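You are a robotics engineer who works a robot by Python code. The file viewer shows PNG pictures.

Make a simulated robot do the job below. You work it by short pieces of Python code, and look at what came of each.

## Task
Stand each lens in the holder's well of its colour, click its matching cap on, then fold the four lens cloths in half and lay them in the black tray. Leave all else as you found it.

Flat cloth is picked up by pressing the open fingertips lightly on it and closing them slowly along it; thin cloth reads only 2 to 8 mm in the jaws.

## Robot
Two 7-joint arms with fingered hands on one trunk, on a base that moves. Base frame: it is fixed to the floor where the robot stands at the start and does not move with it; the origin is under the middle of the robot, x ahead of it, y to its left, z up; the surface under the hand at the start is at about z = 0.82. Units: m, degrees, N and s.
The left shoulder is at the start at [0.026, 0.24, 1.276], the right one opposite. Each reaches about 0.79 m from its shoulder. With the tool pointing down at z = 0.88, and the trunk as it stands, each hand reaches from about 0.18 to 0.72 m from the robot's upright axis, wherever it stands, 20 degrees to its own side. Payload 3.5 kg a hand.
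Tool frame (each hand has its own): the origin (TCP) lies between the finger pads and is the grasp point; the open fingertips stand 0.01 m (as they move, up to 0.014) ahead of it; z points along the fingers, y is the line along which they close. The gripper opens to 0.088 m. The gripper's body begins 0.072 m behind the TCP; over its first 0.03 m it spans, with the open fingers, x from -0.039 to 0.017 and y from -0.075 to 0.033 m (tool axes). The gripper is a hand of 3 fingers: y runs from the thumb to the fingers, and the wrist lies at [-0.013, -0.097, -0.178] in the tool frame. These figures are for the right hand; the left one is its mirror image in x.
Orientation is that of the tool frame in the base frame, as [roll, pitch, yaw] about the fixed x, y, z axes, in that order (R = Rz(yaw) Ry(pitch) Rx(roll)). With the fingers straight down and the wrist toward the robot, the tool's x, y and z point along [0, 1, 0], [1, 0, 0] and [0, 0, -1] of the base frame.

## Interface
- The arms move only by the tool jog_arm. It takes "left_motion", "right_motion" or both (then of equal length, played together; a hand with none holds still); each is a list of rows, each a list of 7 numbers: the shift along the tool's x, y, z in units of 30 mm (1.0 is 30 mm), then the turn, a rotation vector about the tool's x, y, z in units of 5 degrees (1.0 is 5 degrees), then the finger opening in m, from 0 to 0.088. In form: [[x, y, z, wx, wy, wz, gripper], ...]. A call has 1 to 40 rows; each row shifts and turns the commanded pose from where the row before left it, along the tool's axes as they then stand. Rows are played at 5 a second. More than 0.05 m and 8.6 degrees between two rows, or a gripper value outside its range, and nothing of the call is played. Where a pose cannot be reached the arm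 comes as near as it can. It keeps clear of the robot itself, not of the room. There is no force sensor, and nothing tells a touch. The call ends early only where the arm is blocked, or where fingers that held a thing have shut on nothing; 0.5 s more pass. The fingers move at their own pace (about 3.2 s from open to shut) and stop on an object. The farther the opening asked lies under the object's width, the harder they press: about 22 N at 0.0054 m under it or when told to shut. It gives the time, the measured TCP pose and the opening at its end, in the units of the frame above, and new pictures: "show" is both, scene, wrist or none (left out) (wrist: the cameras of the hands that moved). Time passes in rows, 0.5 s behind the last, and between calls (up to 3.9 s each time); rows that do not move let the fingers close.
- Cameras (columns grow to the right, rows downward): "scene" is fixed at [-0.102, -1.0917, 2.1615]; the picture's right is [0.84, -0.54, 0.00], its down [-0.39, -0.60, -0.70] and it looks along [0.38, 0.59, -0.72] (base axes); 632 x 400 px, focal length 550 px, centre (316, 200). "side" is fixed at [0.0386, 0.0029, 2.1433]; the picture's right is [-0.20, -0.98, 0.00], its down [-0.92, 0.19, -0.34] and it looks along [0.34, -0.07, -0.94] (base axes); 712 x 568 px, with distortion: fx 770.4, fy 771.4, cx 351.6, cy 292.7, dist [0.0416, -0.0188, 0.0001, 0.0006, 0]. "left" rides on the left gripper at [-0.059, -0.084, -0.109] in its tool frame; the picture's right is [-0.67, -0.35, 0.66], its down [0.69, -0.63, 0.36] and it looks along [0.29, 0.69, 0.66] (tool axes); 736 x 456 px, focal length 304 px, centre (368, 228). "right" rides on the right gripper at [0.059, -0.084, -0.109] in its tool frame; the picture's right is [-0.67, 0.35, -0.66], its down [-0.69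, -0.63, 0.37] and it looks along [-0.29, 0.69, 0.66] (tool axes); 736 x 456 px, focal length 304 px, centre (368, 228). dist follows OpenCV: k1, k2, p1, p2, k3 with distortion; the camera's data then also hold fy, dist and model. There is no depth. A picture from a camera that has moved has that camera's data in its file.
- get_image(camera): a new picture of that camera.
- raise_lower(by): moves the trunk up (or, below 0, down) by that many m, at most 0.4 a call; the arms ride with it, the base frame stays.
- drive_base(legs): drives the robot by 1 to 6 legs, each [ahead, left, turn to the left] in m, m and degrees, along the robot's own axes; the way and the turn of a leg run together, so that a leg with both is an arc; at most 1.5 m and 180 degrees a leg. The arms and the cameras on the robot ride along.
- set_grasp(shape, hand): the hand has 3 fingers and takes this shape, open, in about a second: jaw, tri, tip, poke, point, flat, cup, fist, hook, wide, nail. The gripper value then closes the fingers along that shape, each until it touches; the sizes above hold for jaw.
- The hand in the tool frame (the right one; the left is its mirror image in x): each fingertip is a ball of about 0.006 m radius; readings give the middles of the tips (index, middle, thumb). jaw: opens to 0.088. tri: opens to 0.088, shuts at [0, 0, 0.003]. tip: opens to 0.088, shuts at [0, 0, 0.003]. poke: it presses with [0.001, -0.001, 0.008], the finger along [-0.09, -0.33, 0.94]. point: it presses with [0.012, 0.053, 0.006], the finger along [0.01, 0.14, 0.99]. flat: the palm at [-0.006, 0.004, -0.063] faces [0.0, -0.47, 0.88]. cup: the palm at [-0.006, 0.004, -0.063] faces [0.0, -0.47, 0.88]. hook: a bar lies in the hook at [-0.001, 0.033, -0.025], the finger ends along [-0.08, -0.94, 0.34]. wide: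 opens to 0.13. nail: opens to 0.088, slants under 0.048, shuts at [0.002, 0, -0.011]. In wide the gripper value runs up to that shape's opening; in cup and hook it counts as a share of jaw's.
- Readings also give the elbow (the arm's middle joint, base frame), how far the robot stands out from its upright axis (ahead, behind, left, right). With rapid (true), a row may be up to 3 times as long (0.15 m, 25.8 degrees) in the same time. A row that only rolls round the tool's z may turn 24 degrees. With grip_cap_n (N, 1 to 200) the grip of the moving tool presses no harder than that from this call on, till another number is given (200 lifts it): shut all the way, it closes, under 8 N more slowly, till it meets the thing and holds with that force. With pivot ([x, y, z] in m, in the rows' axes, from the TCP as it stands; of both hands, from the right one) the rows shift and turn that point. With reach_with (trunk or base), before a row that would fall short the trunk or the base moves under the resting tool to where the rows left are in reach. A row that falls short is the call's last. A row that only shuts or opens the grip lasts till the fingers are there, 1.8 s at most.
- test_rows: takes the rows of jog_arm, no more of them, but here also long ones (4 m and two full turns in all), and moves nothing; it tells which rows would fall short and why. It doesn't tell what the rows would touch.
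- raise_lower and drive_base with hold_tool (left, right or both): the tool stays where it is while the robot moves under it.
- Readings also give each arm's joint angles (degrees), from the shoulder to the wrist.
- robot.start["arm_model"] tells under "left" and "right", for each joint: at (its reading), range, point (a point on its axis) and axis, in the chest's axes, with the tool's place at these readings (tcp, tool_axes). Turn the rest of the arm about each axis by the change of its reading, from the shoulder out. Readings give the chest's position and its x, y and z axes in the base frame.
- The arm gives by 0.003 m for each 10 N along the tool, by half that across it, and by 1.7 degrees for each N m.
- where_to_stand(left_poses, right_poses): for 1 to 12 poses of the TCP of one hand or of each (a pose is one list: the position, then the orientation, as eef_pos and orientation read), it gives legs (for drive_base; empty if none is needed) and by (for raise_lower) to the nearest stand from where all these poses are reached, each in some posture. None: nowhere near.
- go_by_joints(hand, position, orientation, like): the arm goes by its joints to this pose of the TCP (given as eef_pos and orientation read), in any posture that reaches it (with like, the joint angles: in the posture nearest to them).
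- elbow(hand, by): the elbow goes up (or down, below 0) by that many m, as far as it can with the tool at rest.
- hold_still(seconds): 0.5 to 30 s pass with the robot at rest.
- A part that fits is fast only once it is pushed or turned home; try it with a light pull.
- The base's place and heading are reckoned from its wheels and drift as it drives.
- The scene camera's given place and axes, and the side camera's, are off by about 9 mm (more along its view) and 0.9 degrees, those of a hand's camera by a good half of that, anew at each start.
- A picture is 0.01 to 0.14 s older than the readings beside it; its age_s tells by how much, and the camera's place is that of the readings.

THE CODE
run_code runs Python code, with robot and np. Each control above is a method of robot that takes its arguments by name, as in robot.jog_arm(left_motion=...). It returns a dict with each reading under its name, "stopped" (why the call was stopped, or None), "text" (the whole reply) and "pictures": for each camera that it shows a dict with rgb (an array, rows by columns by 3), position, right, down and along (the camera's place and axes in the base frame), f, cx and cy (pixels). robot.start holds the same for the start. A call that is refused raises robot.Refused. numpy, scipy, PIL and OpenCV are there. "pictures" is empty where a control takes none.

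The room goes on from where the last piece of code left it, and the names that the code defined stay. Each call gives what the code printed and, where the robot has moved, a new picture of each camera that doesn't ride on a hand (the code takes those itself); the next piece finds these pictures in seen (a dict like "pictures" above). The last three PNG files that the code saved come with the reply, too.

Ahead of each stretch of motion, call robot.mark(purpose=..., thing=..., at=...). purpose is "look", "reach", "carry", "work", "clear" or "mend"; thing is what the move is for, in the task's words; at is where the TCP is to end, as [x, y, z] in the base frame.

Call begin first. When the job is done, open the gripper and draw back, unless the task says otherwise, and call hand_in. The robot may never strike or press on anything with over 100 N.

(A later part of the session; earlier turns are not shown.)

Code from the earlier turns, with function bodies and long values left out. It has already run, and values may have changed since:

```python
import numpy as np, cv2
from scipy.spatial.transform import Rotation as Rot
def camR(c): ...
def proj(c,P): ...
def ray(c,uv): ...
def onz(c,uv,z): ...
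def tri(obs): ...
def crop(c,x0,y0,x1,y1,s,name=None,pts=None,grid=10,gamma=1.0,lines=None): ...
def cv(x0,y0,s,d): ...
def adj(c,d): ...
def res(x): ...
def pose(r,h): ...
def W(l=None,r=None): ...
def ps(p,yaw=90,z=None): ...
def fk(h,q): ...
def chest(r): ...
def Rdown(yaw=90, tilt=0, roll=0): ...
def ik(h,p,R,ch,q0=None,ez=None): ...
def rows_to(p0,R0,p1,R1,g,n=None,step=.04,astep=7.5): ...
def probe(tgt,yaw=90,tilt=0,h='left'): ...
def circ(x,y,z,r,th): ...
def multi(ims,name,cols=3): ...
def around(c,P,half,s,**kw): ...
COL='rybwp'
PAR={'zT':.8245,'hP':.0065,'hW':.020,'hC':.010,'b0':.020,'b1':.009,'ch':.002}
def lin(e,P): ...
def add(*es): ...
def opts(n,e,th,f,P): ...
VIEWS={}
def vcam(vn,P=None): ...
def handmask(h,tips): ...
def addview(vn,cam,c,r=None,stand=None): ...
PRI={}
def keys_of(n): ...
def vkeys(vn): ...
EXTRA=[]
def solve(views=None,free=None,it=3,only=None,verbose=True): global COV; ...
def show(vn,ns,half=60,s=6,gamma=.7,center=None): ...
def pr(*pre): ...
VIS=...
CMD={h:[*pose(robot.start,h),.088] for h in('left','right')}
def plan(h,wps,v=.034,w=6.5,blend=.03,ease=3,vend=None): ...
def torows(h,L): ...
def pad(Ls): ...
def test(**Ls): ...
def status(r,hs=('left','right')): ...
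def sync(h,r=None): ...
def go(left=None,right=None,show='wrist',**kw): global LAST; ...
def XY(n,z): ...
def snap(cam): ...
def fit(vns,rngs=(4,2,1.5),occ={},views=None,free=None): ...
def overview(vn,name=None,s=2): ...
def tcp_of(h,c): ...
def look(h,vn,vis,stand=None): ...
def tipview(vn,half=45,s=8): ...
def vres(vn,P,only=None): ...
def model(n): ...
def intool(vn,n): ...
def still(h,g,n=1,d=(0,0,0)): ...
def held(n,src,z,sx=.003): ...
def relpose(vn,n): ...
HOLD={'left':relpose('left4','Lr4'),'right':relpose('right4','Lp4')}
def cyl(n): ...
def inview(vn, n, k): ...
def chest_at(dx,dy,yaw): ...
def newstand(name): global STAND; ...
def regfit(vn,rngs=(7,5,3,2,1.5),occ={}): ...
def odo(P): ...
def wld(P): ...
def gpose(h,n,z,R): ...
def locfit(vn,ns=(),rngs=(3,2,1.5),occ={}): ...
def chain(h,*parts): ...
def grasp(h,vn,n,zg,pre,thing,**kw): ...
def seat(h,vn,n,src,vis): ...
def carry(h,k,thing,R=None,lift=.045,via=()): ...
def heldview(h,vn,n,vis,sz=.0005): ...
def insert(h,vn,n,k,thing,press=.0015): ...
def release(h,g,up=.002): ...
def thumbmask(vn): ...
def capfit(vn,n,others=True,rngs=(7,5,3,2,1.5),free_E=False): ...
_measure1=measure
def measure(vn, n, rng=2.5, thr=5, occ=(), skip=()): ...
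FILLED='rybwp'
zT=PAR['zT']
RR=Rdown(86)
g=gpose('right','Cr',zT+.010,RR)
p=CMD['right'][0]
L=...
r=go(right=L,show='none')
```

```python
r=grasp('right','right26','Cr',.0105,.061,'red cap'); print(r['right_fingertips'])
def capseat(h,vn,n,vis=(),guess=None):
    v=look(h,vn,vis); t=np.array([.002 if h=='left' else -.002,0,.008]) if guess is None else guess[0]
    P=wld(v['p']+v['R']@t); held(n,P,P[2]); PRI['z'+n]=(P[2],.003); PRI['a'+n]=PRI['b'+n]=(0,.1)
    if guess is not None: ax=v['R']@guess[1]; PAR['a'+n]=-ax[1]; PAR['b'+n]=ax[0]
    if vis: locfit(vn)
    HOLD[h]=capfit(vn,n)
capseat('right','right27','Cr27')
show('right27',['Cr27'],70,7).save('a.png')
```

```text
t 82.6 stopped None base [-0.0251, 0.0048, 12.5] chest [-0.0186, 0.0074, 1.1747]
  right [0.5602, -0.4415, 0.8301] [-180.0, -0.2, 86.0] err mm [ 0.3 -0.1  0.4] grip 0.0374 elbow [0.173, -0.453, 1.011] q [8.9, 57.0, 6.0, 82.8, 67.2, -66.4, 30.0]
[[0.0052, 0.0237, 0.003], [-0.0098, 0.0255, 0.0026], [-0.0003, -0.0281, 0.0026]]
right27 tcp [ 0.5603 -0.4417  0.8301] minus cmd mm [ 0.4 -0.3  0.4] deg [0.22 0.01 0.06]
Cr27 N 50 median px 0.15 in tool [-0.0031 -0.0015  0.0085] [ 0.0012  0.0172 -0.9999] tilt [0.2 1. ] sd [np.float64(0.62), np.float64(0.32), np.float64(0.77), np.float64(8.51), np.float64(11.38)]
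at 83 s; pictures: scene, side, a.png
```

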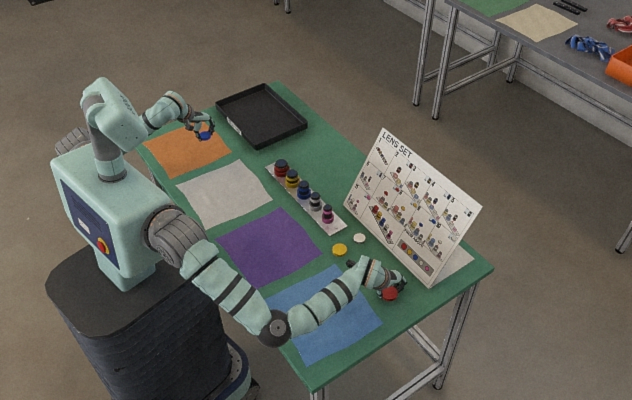

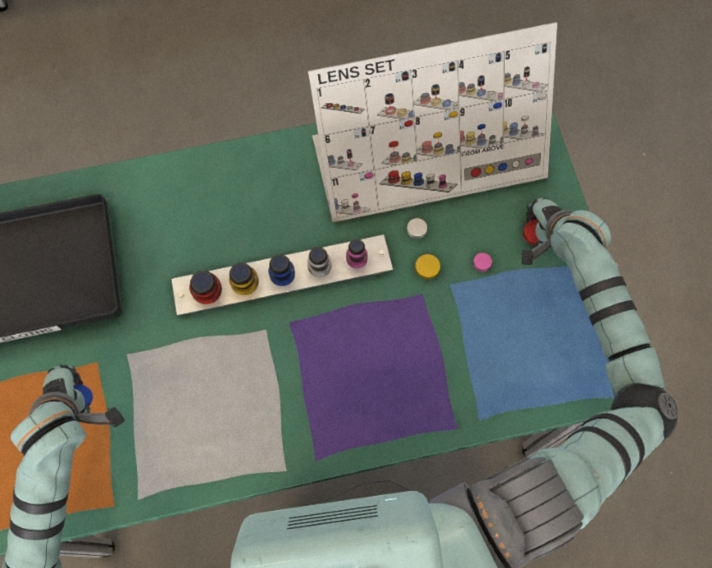

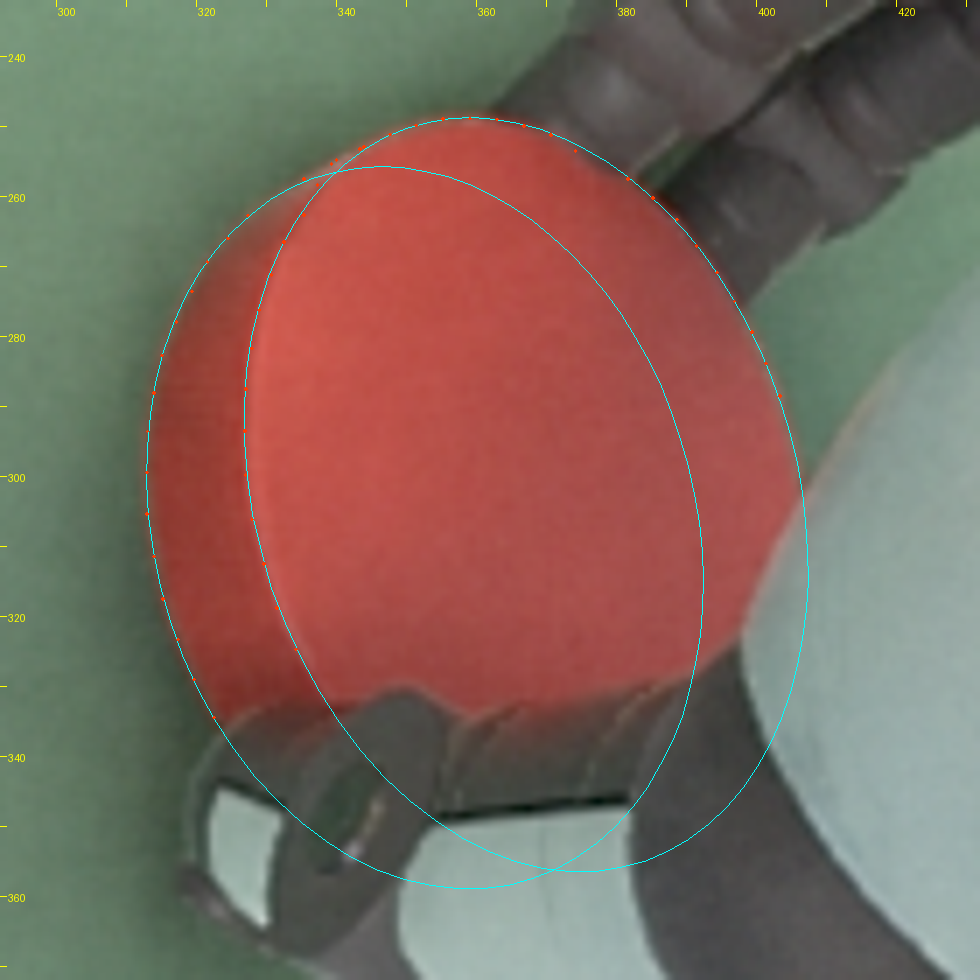

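```python
def ltop(k): return PAR['zT']+PAR['hP']+PAR['hL'+k]
def level(h,R):
    ax=R@HOLD[h][1]; return Rot.from_rotvec(.8*np.cross(ax,[0,0,1.])).as_matrix()@R
def capcarry(h,k,thing,R,zc=.922,lift=True):
    p=CMD[h][0]; R=level(h,R); t=odo(XY('L'+k+'in',ltop(k)+.005))-R@HOLD[h][0]
    u=(t-p)*[1,1,0]; dist=np.linalg.norm(u); u/=dist
    w=[(p+[0,0,.025],None,0,.015),([*(p+u*min(.08,dist*.3))[:2],zc],None,0,.03)] if lift else []
    L=plan(h,w+[([*t[:2],max(zc-.008,t[2]+.018)],R,0,.036),(t,None,0,.009)],ease=2)
    print(test(**{h:L})); robot.mark(purpose='carry',thing=thing,at=t.round(4).tolist())
    return go(**{h:L},show='none')
def hovercap(h,vn,n,k,vis):
    v=look(h,vn,vis); t,a=HOLD[h]; P=wld(v['p']+v['R']@t); held(n,P,P[2]); PRI['z'+n]=(P[2],.002); PRI['a'+n]=PRI['b'+n]=(0,.1)
    ax=v['R']@a; PAR['a'+n]=-ax[1]; PAR['b'+n]=ax[0]
    o=[cyl(n)]; locfit(vn,[m for m in vis if m[0]=='L'],occ={m:o for m in vis})
    HOLD[h]=capfit(vn,n)
    print('cap above lens top mm',round((PAR['z'+n]-ltop(k))*1000,1),'offset to lens',((XY('L'+k+'in',0)-XY(n,0))*1000).round(1),'to well',((XY('W'+k,0)-XY(n,0))*1000).round(1))
r=capcarry('right','r','red cap',Rdown(116))
hovercap('right','right28','Cr28','r',['Wr','Lrin'])
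show('right28',['Cr28','Lrin','Wr'],85,6).save('a.png'); overview('right28','b.png')
```

```text
([25], ['every row is in reach'])
t 88.8 stopped None base [-0.0251, 0.0048, 12.5] chest [-0.0176, 0.0098, 1.1735]
  right [0.5722, 0.1773, 0.8865] [179.0, -0.2, 116.1] err mm [0.5 0.1 0.5] grip 0.0377 elbow [0.338, -0.125, 1.032] q [65.4, 8.8, -41.2, 63.8, 46.4, -83.2, 63.0]
right28 tcp [0.5724 0.1773 0.8865] minus cmd mm [0.7 0.1 0.6] deg [ 0.23 -0.08  0.09]
median px {'right28': 0.13}
E [ 0.3 -0.1 -0.3 -0.1 -0.1  0. ]
Cr28 N 49 median px 0.17 in tool [-0.0034 -0.0016  0.0089] [ 0.0118  0.0162 -0.9998] tilt [-0.4 -0.2] sd [np.float64(0.67), np.float64(0.12), np.float64(0.74), np.float64(11.74), np.float64(8.33)]
cap above lens top mm 4.9 offset to lens [-1.4 -0.6  0. ] to well [-1.4 -0.2  0. ]
at 89 s; pictures: scene, side, a.png, b.png
```

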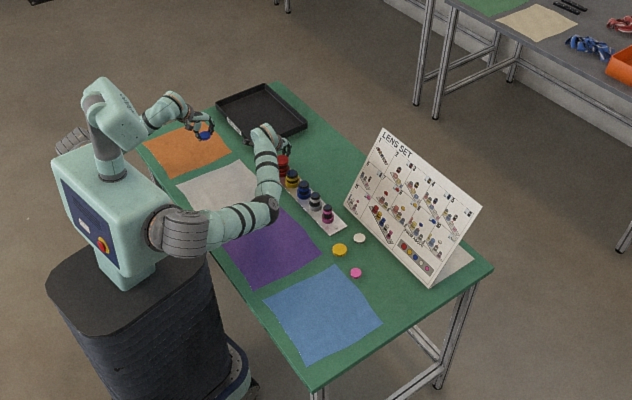

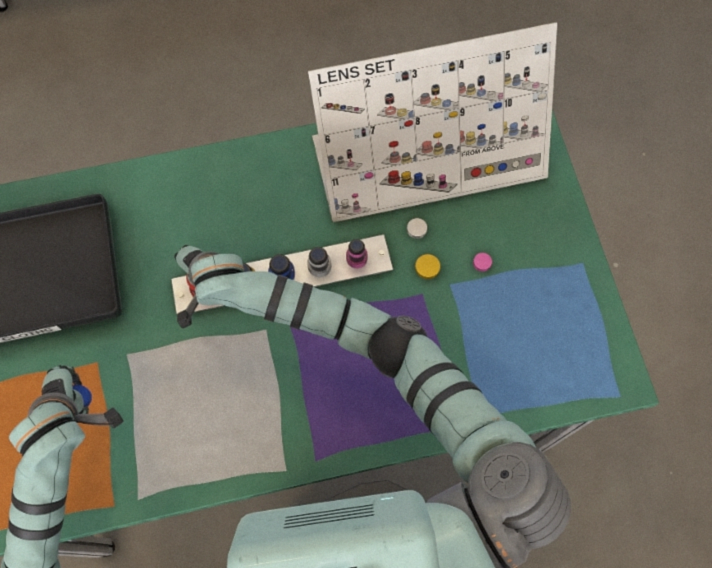

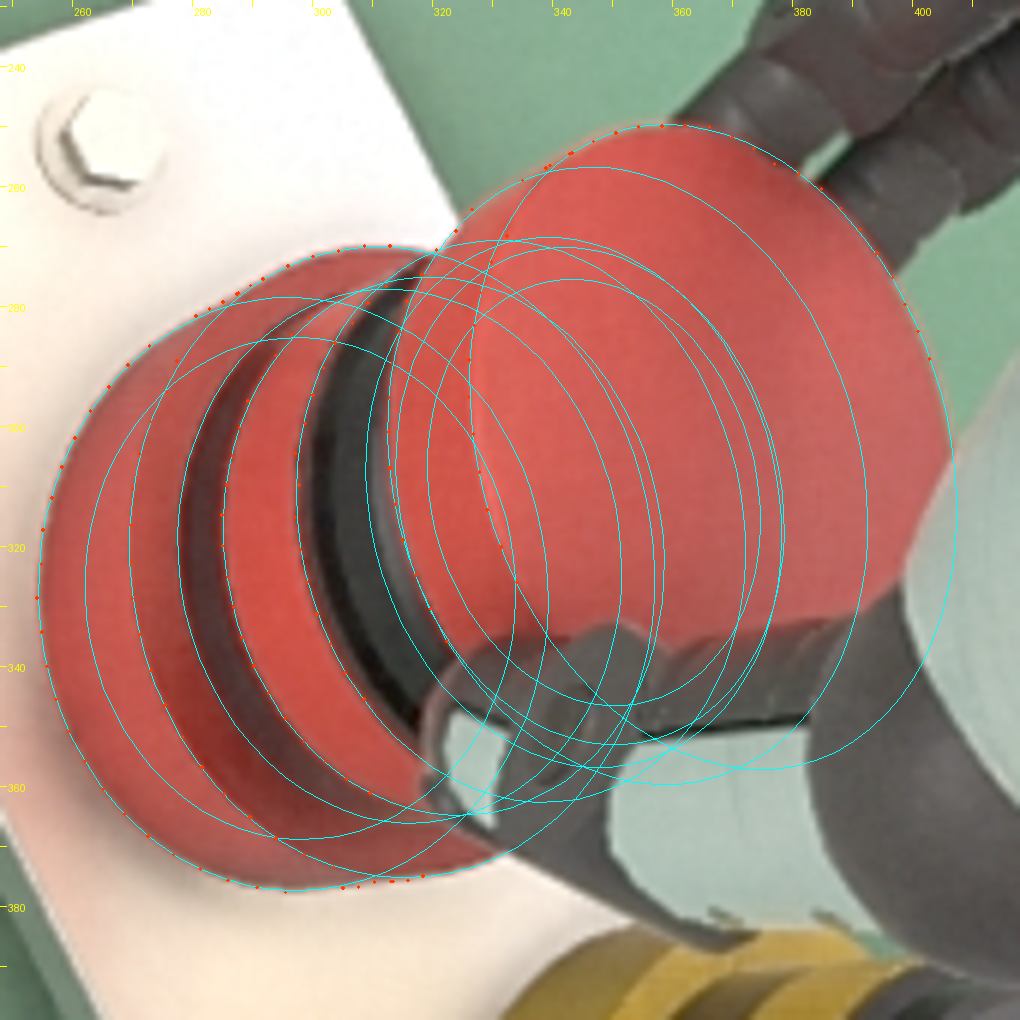

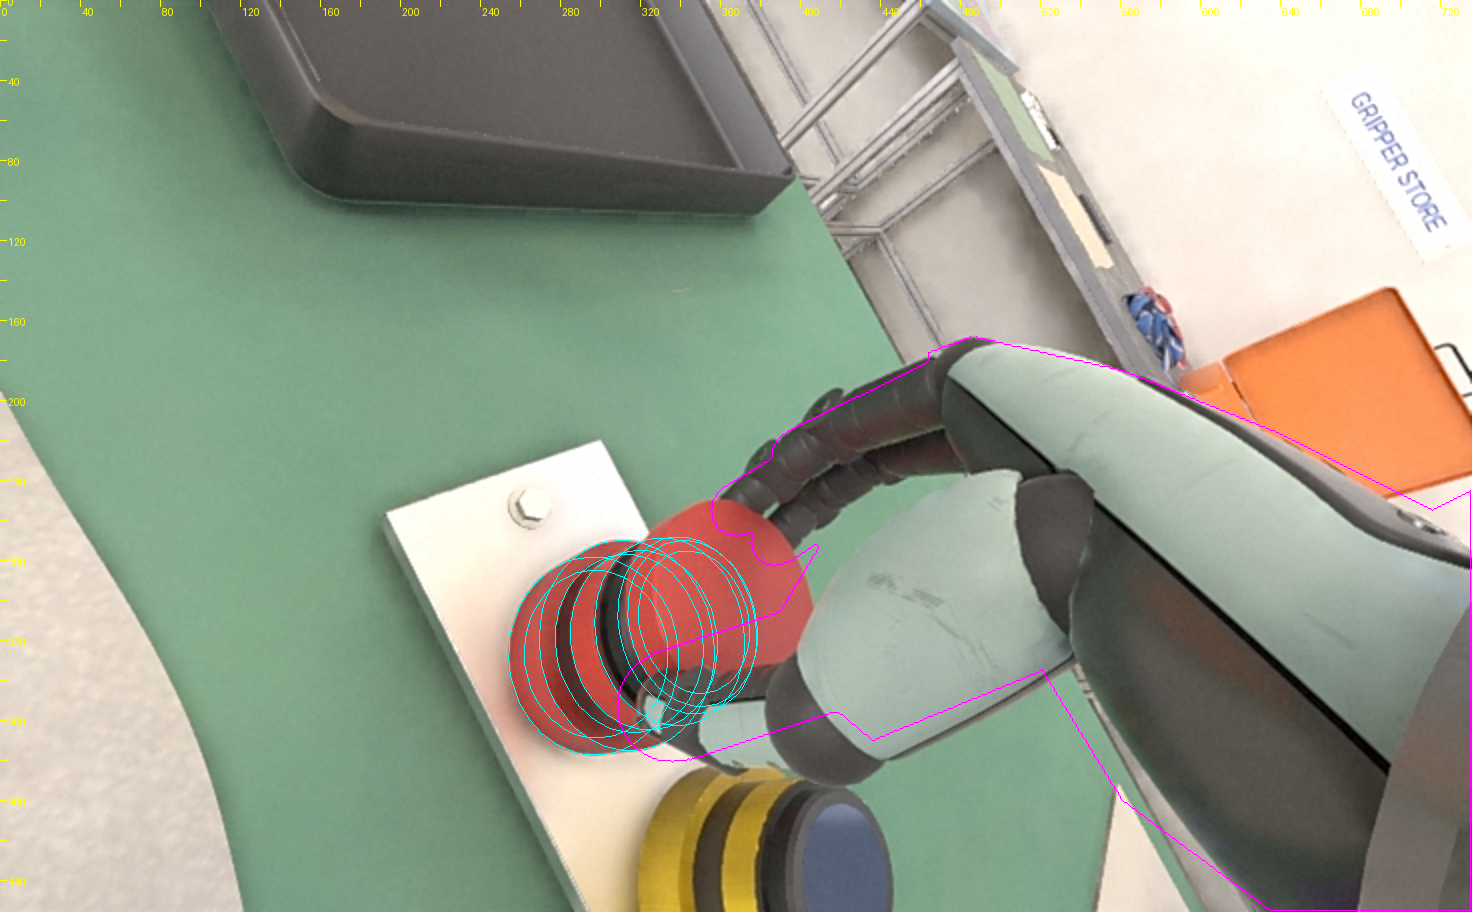

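```python
def press(h,vn,n,k,thing,over=.006):
    p,R,_=CMD[h]; tgt=(2*XY('L'+k+'in',0)+XY('W'+k,0))/3+[0,0,ltop(k)-.0083]
    d=odo(tgt)-odo(XY(n,PAR['z'+n])); b=HOLD[h][0]
    R2=Rot.from_rotvec([-.6*PAR['a'+n],-.6*PAR['b'+n],0]).as_matrix()@R; p2=p+R@b-R2@b
    L=plan(h,[(p2+[d[0],d[1],-.002],R2,0,.002),(p2+d-[0,0,over],None,0,.003)],ease=1.5)
    robot.mark(purpose='work',thing=thing,at=(p2+d).round(4).tolist())
    return go(**{h:L+L[-1:]},show='none')
r=press('right','right28','Cr28','r','red cap')
hovercap('right','right29','Cr29','r',['Wr'])
show('right29',['Cr29','Wr'],75,7).save('a.png'); around(VIEWS['right29']['c'],odo(XY('Wr',.865)),75,7,name='b.png',gamma=.8)
```

```text
t 91.0 stopped None base [-0.0251, 0.0048, 12.5] chest [-0.0198, 0.009, 1.1736]
  right [0.5703, 0.1772, 0.874] [178.8, -0.2, 116.1] err mm [0.1 0.5 7.2] grip 0.0374 elbow [0.335, -0.124, 1.027] q [64.5, 8.4, -41.9, 62.5, 44.8, -80.6, 62.2]
right29 tcp [0.5704 0.1771 0.874 ] minus cmd mm [0.1 0.4 7.1] deg [ 0.14 -0.42  0.17]
median px {'right29': 0.08}
E [ 0.3 -0.3 -0.1 -0.  -0.1  0. ]
Cr29 N 36 median px 0.19 in tool [-0.0031 -0.0024  0.0068] [-0.0021  0.0205 -0.9998] tilt [0.4 0.1] sd [np.float64(0.87), np.float64(0.13), np.float64(0.9), np.float64(12.27), np.float64(9.56)]
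cap above lens top mm -5.5 offset to lens [ 1.4 -0.1  0. ] to well [1.4 0.2 0. ]
at 91 s; pictures: scene, side, a.png, b.png
```

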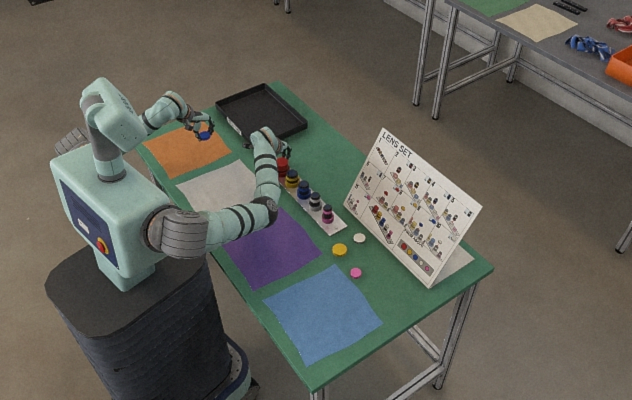

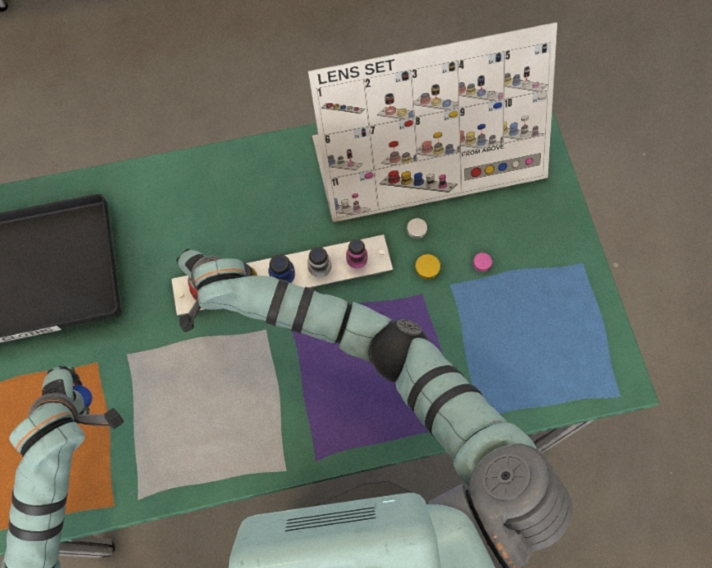

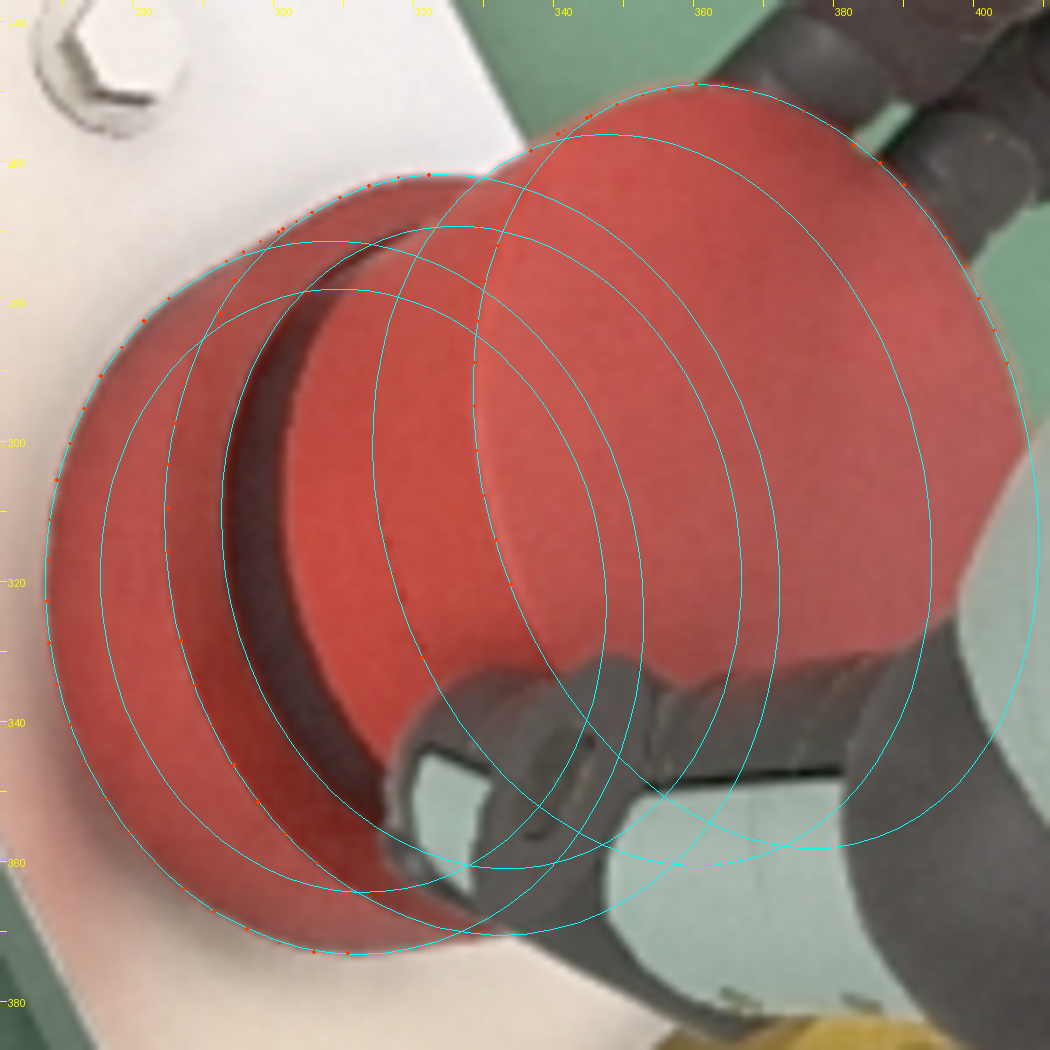

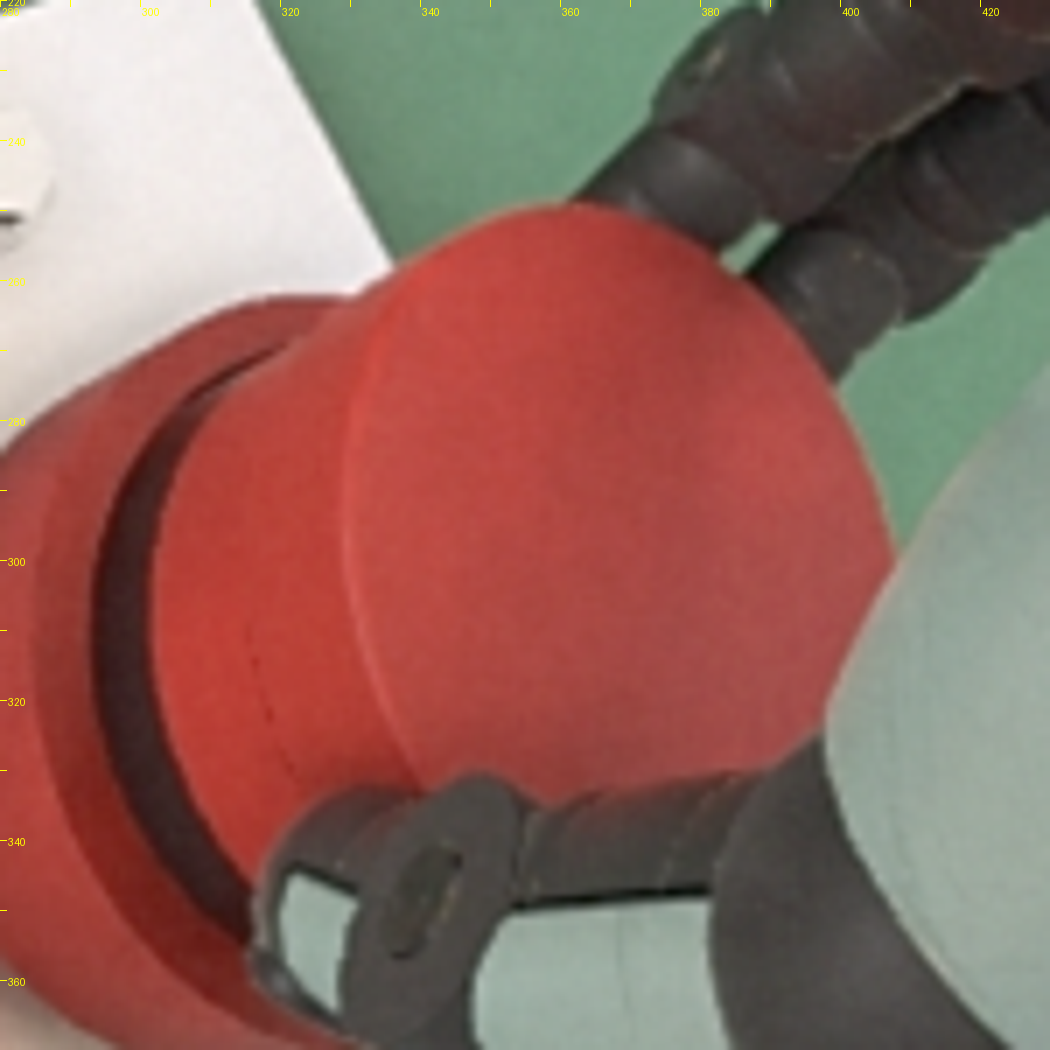

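```python
def capdepth(h,vn,n,k):
    """cap taken as concentric with its lens; the band's lower edge gives the lens"""
    v=look(h,vn,['W'+k]); t,a=HOLD[h]; P=wld(v['p']+v['R']@t); held(n,P,P[2]); PRI['z'+n]=(P[2],.003); PRI['a'+n]=PRI['b'+n]=(0,.1)
    locfit(vn,occ={'W'+k:[cyl(n)]},rngs=(2.5,1.5))
    m='L'+k+'in'+vn; zP=PAR['zT']+PAR['hP']; held(m,XY('W'+k,0),zP); PRI['a'+m]=PRI['b'+m]=(0,.005); PRI['z'+m]=(zP,.004)
    PRI['x'+m]=(PAR['xW'+k],.0005); PRI['y'+m]=(PAR['yW'+k],.0005)
    capfit(vn,n); ex=[({a+n:1,a+m:-1},.0002) for a in 'xy']; EXTRA.extend(ex)
    keep=v['mask']; v['mask']=v['mask_thumb']
    for rng in (7,4,2,1.5):
        measure(vn,m,rng,skip=(1,2,3,4,5,6)); measure(vn,n,min(rng,2),thr=3.5)
        solve(views=[vn],free=[a+o for o in (n,m) for a in 'xyzab'],it=2,verbose=False,only=[n,m])
    v['mask']=keep
    for e in ex: EXTRA.remove(e)
    print('cap depth on neck mm',round((PAR['z'+m]+PAR['hL'+k]-PAR['z'+n])*1000,2),'lens above floor',round((PAR['z'+m]-zP)*1000,2),'cap z rel',round((PAR['z'+n]-ltop(k))*1000,2),'off',((XY(n,0)-XY('W'+k,0))*1000).round(1),'tilt',np.degrees([PAR['a'+n],PAR['b'+n]]).round(1))
    return m
m=capdepth('right','right29b','Cr29b','r')
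p,R,_=CMD['right']
robot.mark(purpose='work',thing='red cap',at=(p-[0,0,.004]).round(4).tolist())
r=go(right=[(p-[0,0,.002],R,0),(p-[0,0,.004],R,0),(p-[0,0,.004],R,0)],show='none')
m=capdepth('right','right30','Cr30','r')
multi([crop(VIEWS[v]['c'],260,235,420,385,5,gamma=.8) for v in('right29b','right30')],'a.png',2)
```

```text
right29b tcp [0.5704 0.1771 0.874 ] minus cmd mm [0.1 0.4 7.1] deg [ 0.14 -0.42  0.17]
median px {'right29b': 0.08}
E [ 0.3 -0.3 -0.   0.  -0.1  0. ]
Cr29b N 41 median px 0.14 in tool [-0.004  -0.0006  0.0087] [ 0.0129  0.0115 -0.9999] tilt [-0.2 -0.7] sd [np.float64(0.87), np.float64(0.13), np.float64(0.9), np.float64(12.08), np.float64(9.52)]
cap depth on neck mm 7.13 lens above floor 0.33 cap z rel -6.8 off [ 0.1 -0.3  0. ] tilt [-0.3 -0.4]
t 91.7 stopped None base [-0.0251, 0.0048, 12.5] chest [-0.0208, 0.0089, 1.1737]
  right [0.5705, 0.1773, 0.8727] [178.6, -0.3, 116.1] err mm [0.3 0.6 9.9] grip 0.0374 elbow [0.335, -0.124, 1.027] q [64.5, 8.3, -42.0, 62.0, 44.5, -79.9, 62.0]
right30 tcp [0.5705 0.1774 0.8729] minus cmd mm [ 0.3  0.7 10.1] deg [ 0.26 -0.56  0.19]
median px {'right30': 0.09}
E [ 0.3 -0.4 -0.  -0.  -0.1  0. ]
Cr30 N 39 median px 0.2 in tool [-0.003  -0.0027  0.0054] [-0.0046  0.0281 -0.9996] tilt [0.4 0.5] sd [np.float64(0.91), np.float64(0.14), np.float64(0.96), np.float64(12.87), np.float64(9.63)]
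cap depth on neck mm 7.65 lens above floor 1.18 cap z rel -6.47 off [-0.4 -0.1  0. ] tilt [ 0.9 -0.2]
at 92 s; pictures: scene, side, a.png
```

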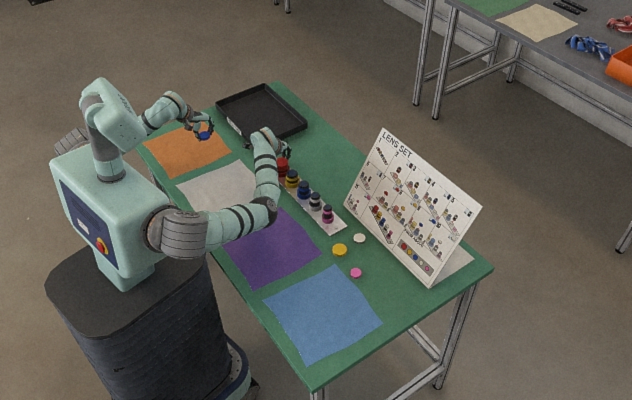

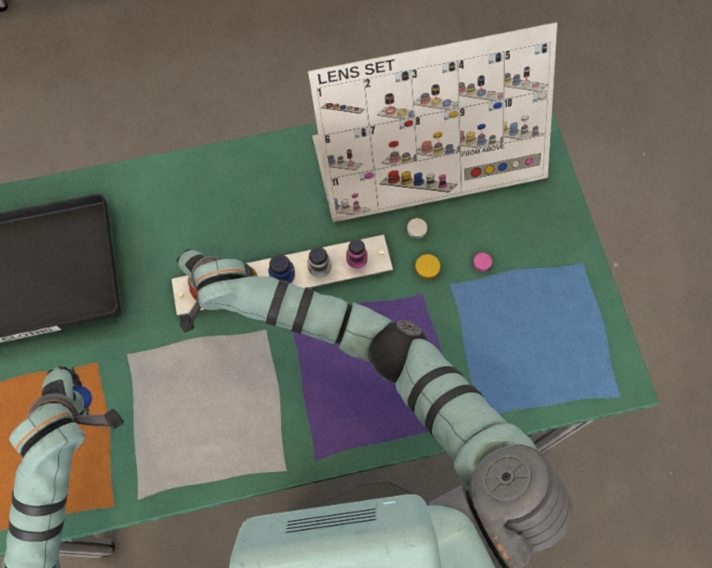

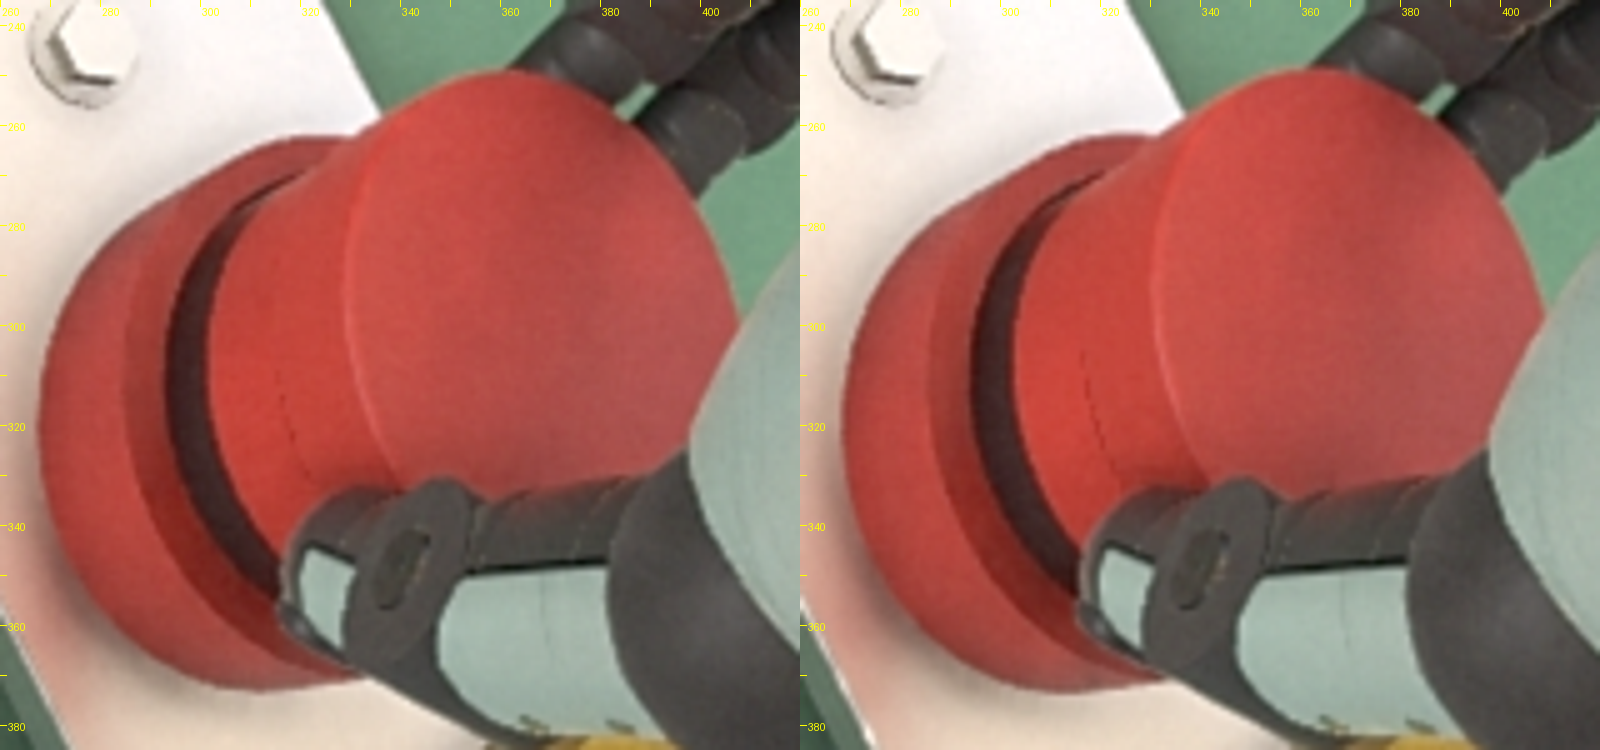

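```python
p,R,_=CMD['right']; zn=.8752
L=plan('right',[([p[0],p[1],zn],None,0,.004),([p[0],p[1],zn+.002],None,0,.001)],ease=1)
robot.mark(purpose='work',thing='red cap',at=[round(p[0],4),round(p[1],4),zn+.002])
r=go(right=L,show='none')
m=capdepth('right','right31','Cr31','r')
multi([crop(VIEWS[v]['c'],260,235,420,385,5,gamma=.8) for v in('right30','right31')],'a.png',2)
```

```text
t 93.0 stopped None base [-0.025, 0.0048, 12.5] chest [-0.0174, 0.0098, 1.1734]
  right [0.571, 0.1764, 0.8767] [179.0, -0.2, 116.0] err mm [ 0.8 -0.3 -0.5] grip 0.0366 elbow [0.336, -0.126, 1.027] q [64.5, 8.6, -41.4, 63.5, 45.2, -81.9, 62.6]
right31 tcp [0.5712 0.1764 0.8769] minus cmd mm [ 0.9 -0.3 -0.3] deg [ 0.02 -0.22  0.08]
median px {'right31': 0.12}
E [ 0.3 -0.3 -0.2 -0.  -0.1  0. ]
Cr31 N 43 median px 0.18 in tool [-0.0028 -0.0029  0.0071] [-0.0197  0.0362 -0.9992] tilt [0.8 1.6] sd [np.float64(0.83), np.float64(0.12), np.float64(0.88), np.float64(11.06), np.float64(8.9)]
cap depth on neck mm 7.58 lens above floor 3.41 cap z rel -4.17 off [-0.1 -0.9  0. ] tilt [1.1 1. ]
at 93 s; pictures: scene, side, a.png
```

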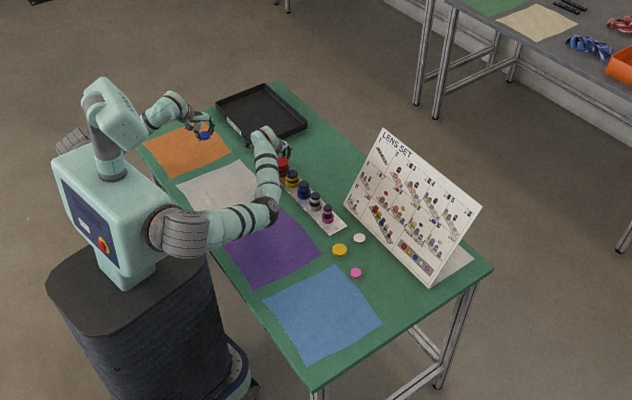

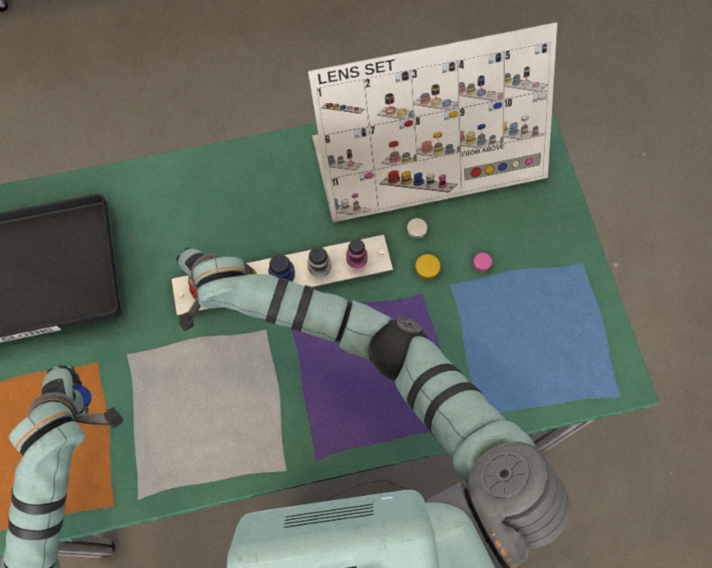

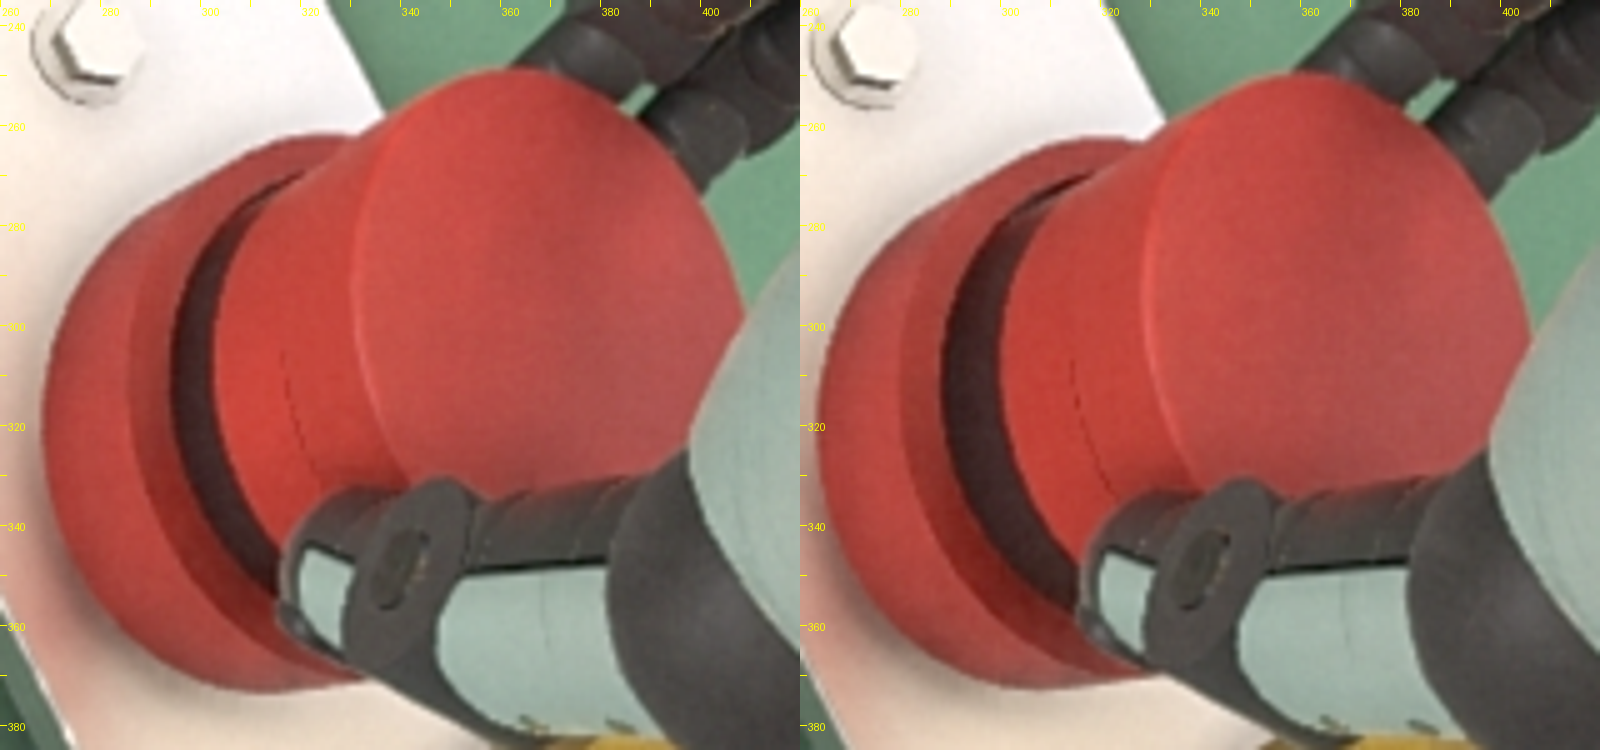

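```python
def setdown(h,dz,g):
    p,R,_=CMD[h]; q=p-[0,0,dz]; return [(p-[0,0,dz*.6],R,0),(q,R,0),(q,R,g),(q,R,g)]
def tocap(h,k,yaw,dz,gopen,g2,thing,prev):
    zT=PAR['zT']; R=Rdown(yaw); g=gpose(h,'C'+k,zT+.0105,R); p=CMD[h][0]; u=(p-g)*[1,1,0]; u/=np.linalg.norm(u)
    robot.mark(purpose='reach',thing=thing,at=g.round(4).tolist())
    L=chain(h,setdown(h,dz,gopen),([([p[0],p[1],.918],None,gopen,.018),([*(g+u*.035)[:2],.912],R,g2,.036),(g+[0,0,.04],R,g2,.025),(g+[0,0,.02],R,g2,.012)],dict(ease=2)))
    print(test(**{h:L})); return go(**{h:L},show='none')
r=tocap('right','y',98,.004,.066,.064,'yellow cap','red cap')
look('right','right32',['Cy','Cw','Wp','Lpin']); locfit('right32',['Cy','Lpin']); print(intool('right32','Cy')); overview('right32','a.png')
```

```text
([23], ['every row is in reach'])
t 99.5 stopped None base [-0.0251, 0.0048, 12.5] chest [-0.0182, 0.008, 1.1737]
  right [0.5357, -0.2288, 0.85] [179.9, -0.1, 97.9] err mm [1.1 0.4 0.6] grip 0.0644 elbow [0.206, -0.419, 0.987] q [17.6, 51.5, -12.0, 108.2, 58.2, -83.2, 57.3]
right32 tcp [ 0.5359 -0.2289  0.85  ] minus cmd mm [1.2 0.3 0.6] deg [ 0.19 -0.09 -0.02]
median px {'right32': 0.13}
E [-0.5 -0.1  0.3  0.  -0.2  0.1]
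(array([-0.0019, -0.0008,  0.0314]), array([ 0.5353, -0.2308,  0.8187]))
at 100 s; pictures: scene, side, a.png
```

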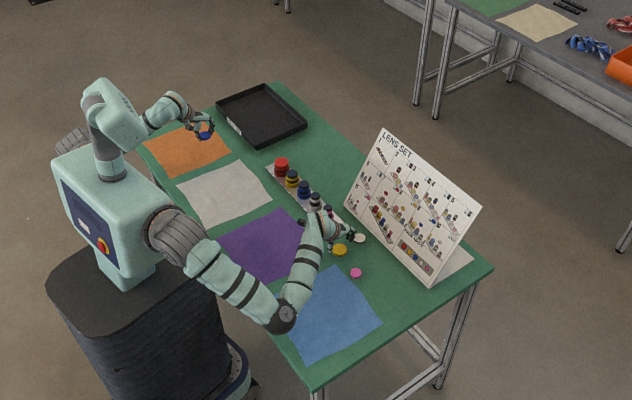

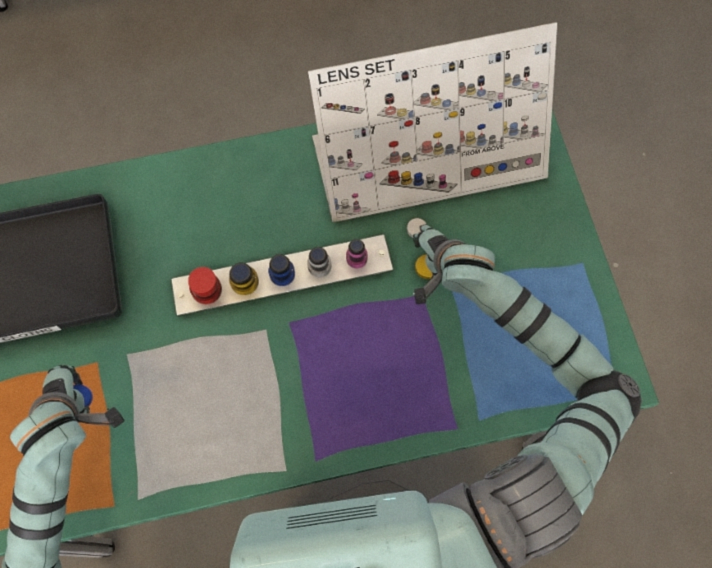

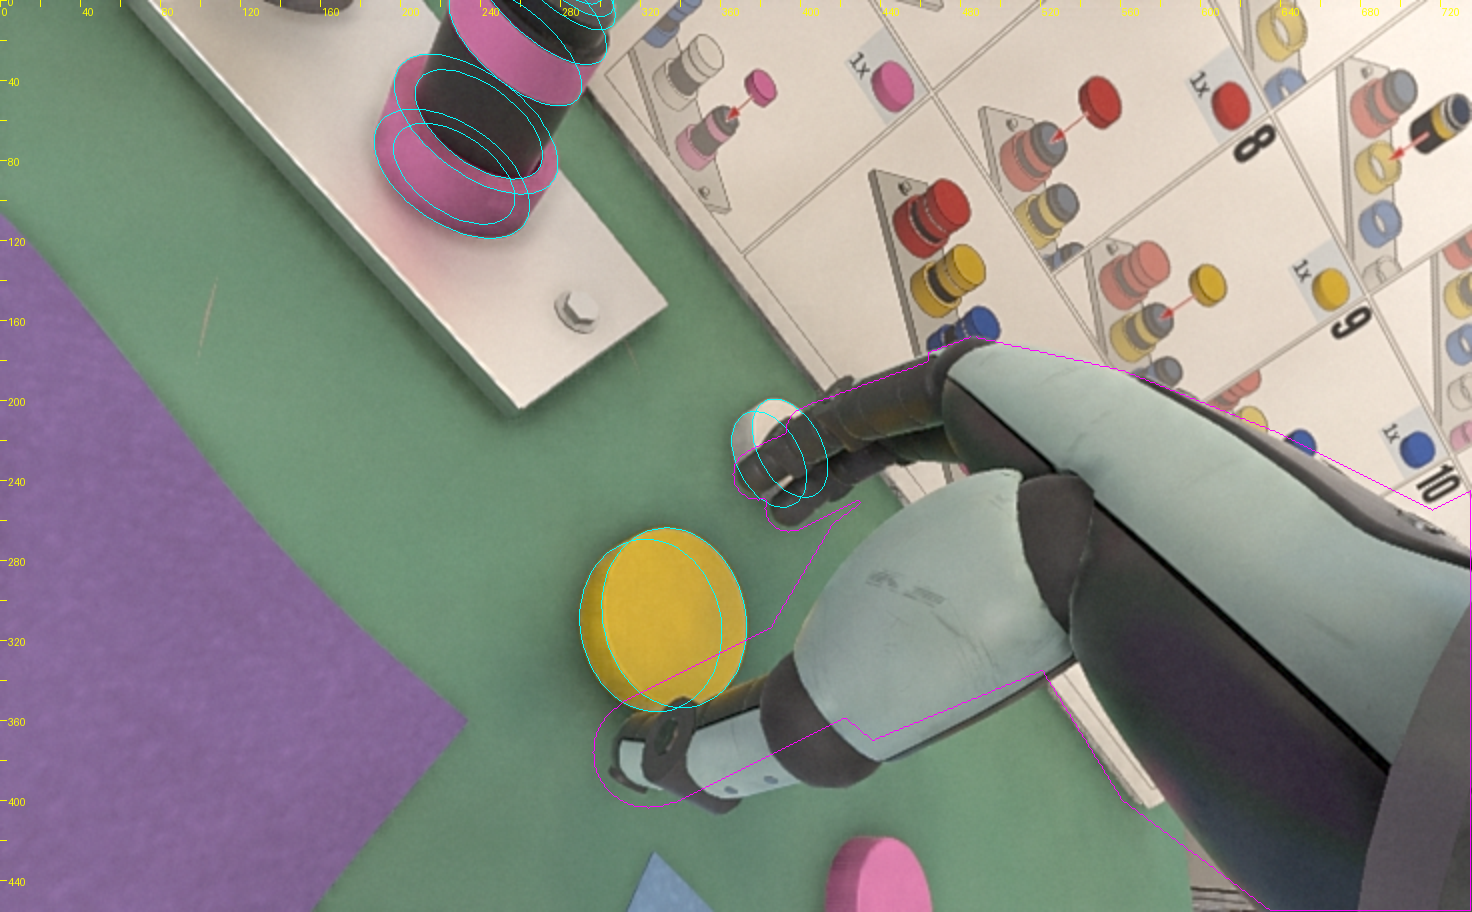

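```python
def capcarry(h,k,thing,R,zc=.922,lift=True):
    p=CMD[h][0]; R=level(h,R); t=odo(XY('L'+k+'in',ltop(k)+.005))-R@HOLD[h][0]
    u=(t-p)*[1,1,0]; dist=np.linalg.norm(u); u/=dist
    w=[(p+[0,0,.03],None,0,.015),([*(p+u*min(.05,dist*.3))[:2],zc],None,0,.03)] if lift else []
    L=plan(h,w+[([*t[:2],max(zc-.006,t[2]+.018)],R,0,.036),(t,None,0,.009)],ease=2)
    print(test(**{h:L})); robot.mark(purpose='carry',thing=thing,at=t.round(4).tolist())
    return go(**{h:L},show='none')
r=grasp('right','right32','Cy',.0105,.057,'yellow cap')
capseat('right','right33','Cy33')
assert .028<r['right_grip_width']<.045 and np.abs(HOLD['right'][1][:2]).max()<.07
r=capcarry('right','y','yellow cap',Rdown(112))
hovercap('right','right34','Cy34','y',['Wy','Lyin','Wr'])
show('right34',['Cy34','Lyin','Wy'],85,6).save('a.png'); overview('right34','b.png')
```

```text
t 103.0 stopped None base [-0.0251, 0.0048, 12.5] chest [-0.0185, 0.0081, 1.1737]
  right [0.5348, -0.229, 0.8296] [179.7, -0.1, 97.9] err mm [1.  0.4 1. ] grip 0.0333 elbow [0.2, -0.415, 0.979] q [16.4, 49.9, -13.0, 106.3, 54.8, -79.6, 55.6]
right33 tcp [ 0.5348 -0.229   0.8296] minus cmd mm [0.9 0.3 1.1] deg [ 0.2  -0.22 -0.05]
Cy33 N 51 median px 0.14 in tool [-0.0031 -0.0011  0.0085] [-0.0054  0.0141 -0.9999] tilt [0.4 0.6] sd [np.float64(0.76), np.float64(0.23), np.float64(0.85), np.float64(9.82), np.float64(10.92)]
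([18], ['every row is in reach'])
t 107.4 stopped None base [-0.0251, 0.0048, 12.5] chest [-0.0177, 0.0096, 1.1738]
  right [0.574, 0.1085, 0.8903] [179.5, 0.3, 112.0] err mm [0.8 0.7 0.5] grip 0.0318 elbow [0.337, -0.181, 1.011] q [58.4, 17.3, -38.3, 78.0, 49.3, -91.9, 67.4]
right34 tcp [0.5741 0.1085 0.8903] minus cmd mm [0.8 0.7 0.5] deg [-0.09  0.15  0.09]
median px {'right34': 0.11}
E [ 0.4  0.2 -0.4  0.1 -0.3 -0.3]
Cy34 N 49 median px 0.15 in tool [-0.0028 -0.0022  0.0081] [ 0.0006  0.0131 -0.9999] tilt [-0.4  0.1] sd [np.float64(0.73), np.float64(0.11), np.float64(0.79), np.float64(11.08), np.float64(9.29)]
cap above lens top mm 5.5 offset to lens [-0.8 -1.4  0. ] to well [-0.8 -1.8  0. ]
at 107 s; pictures: scene, side, a.png, b.png
```

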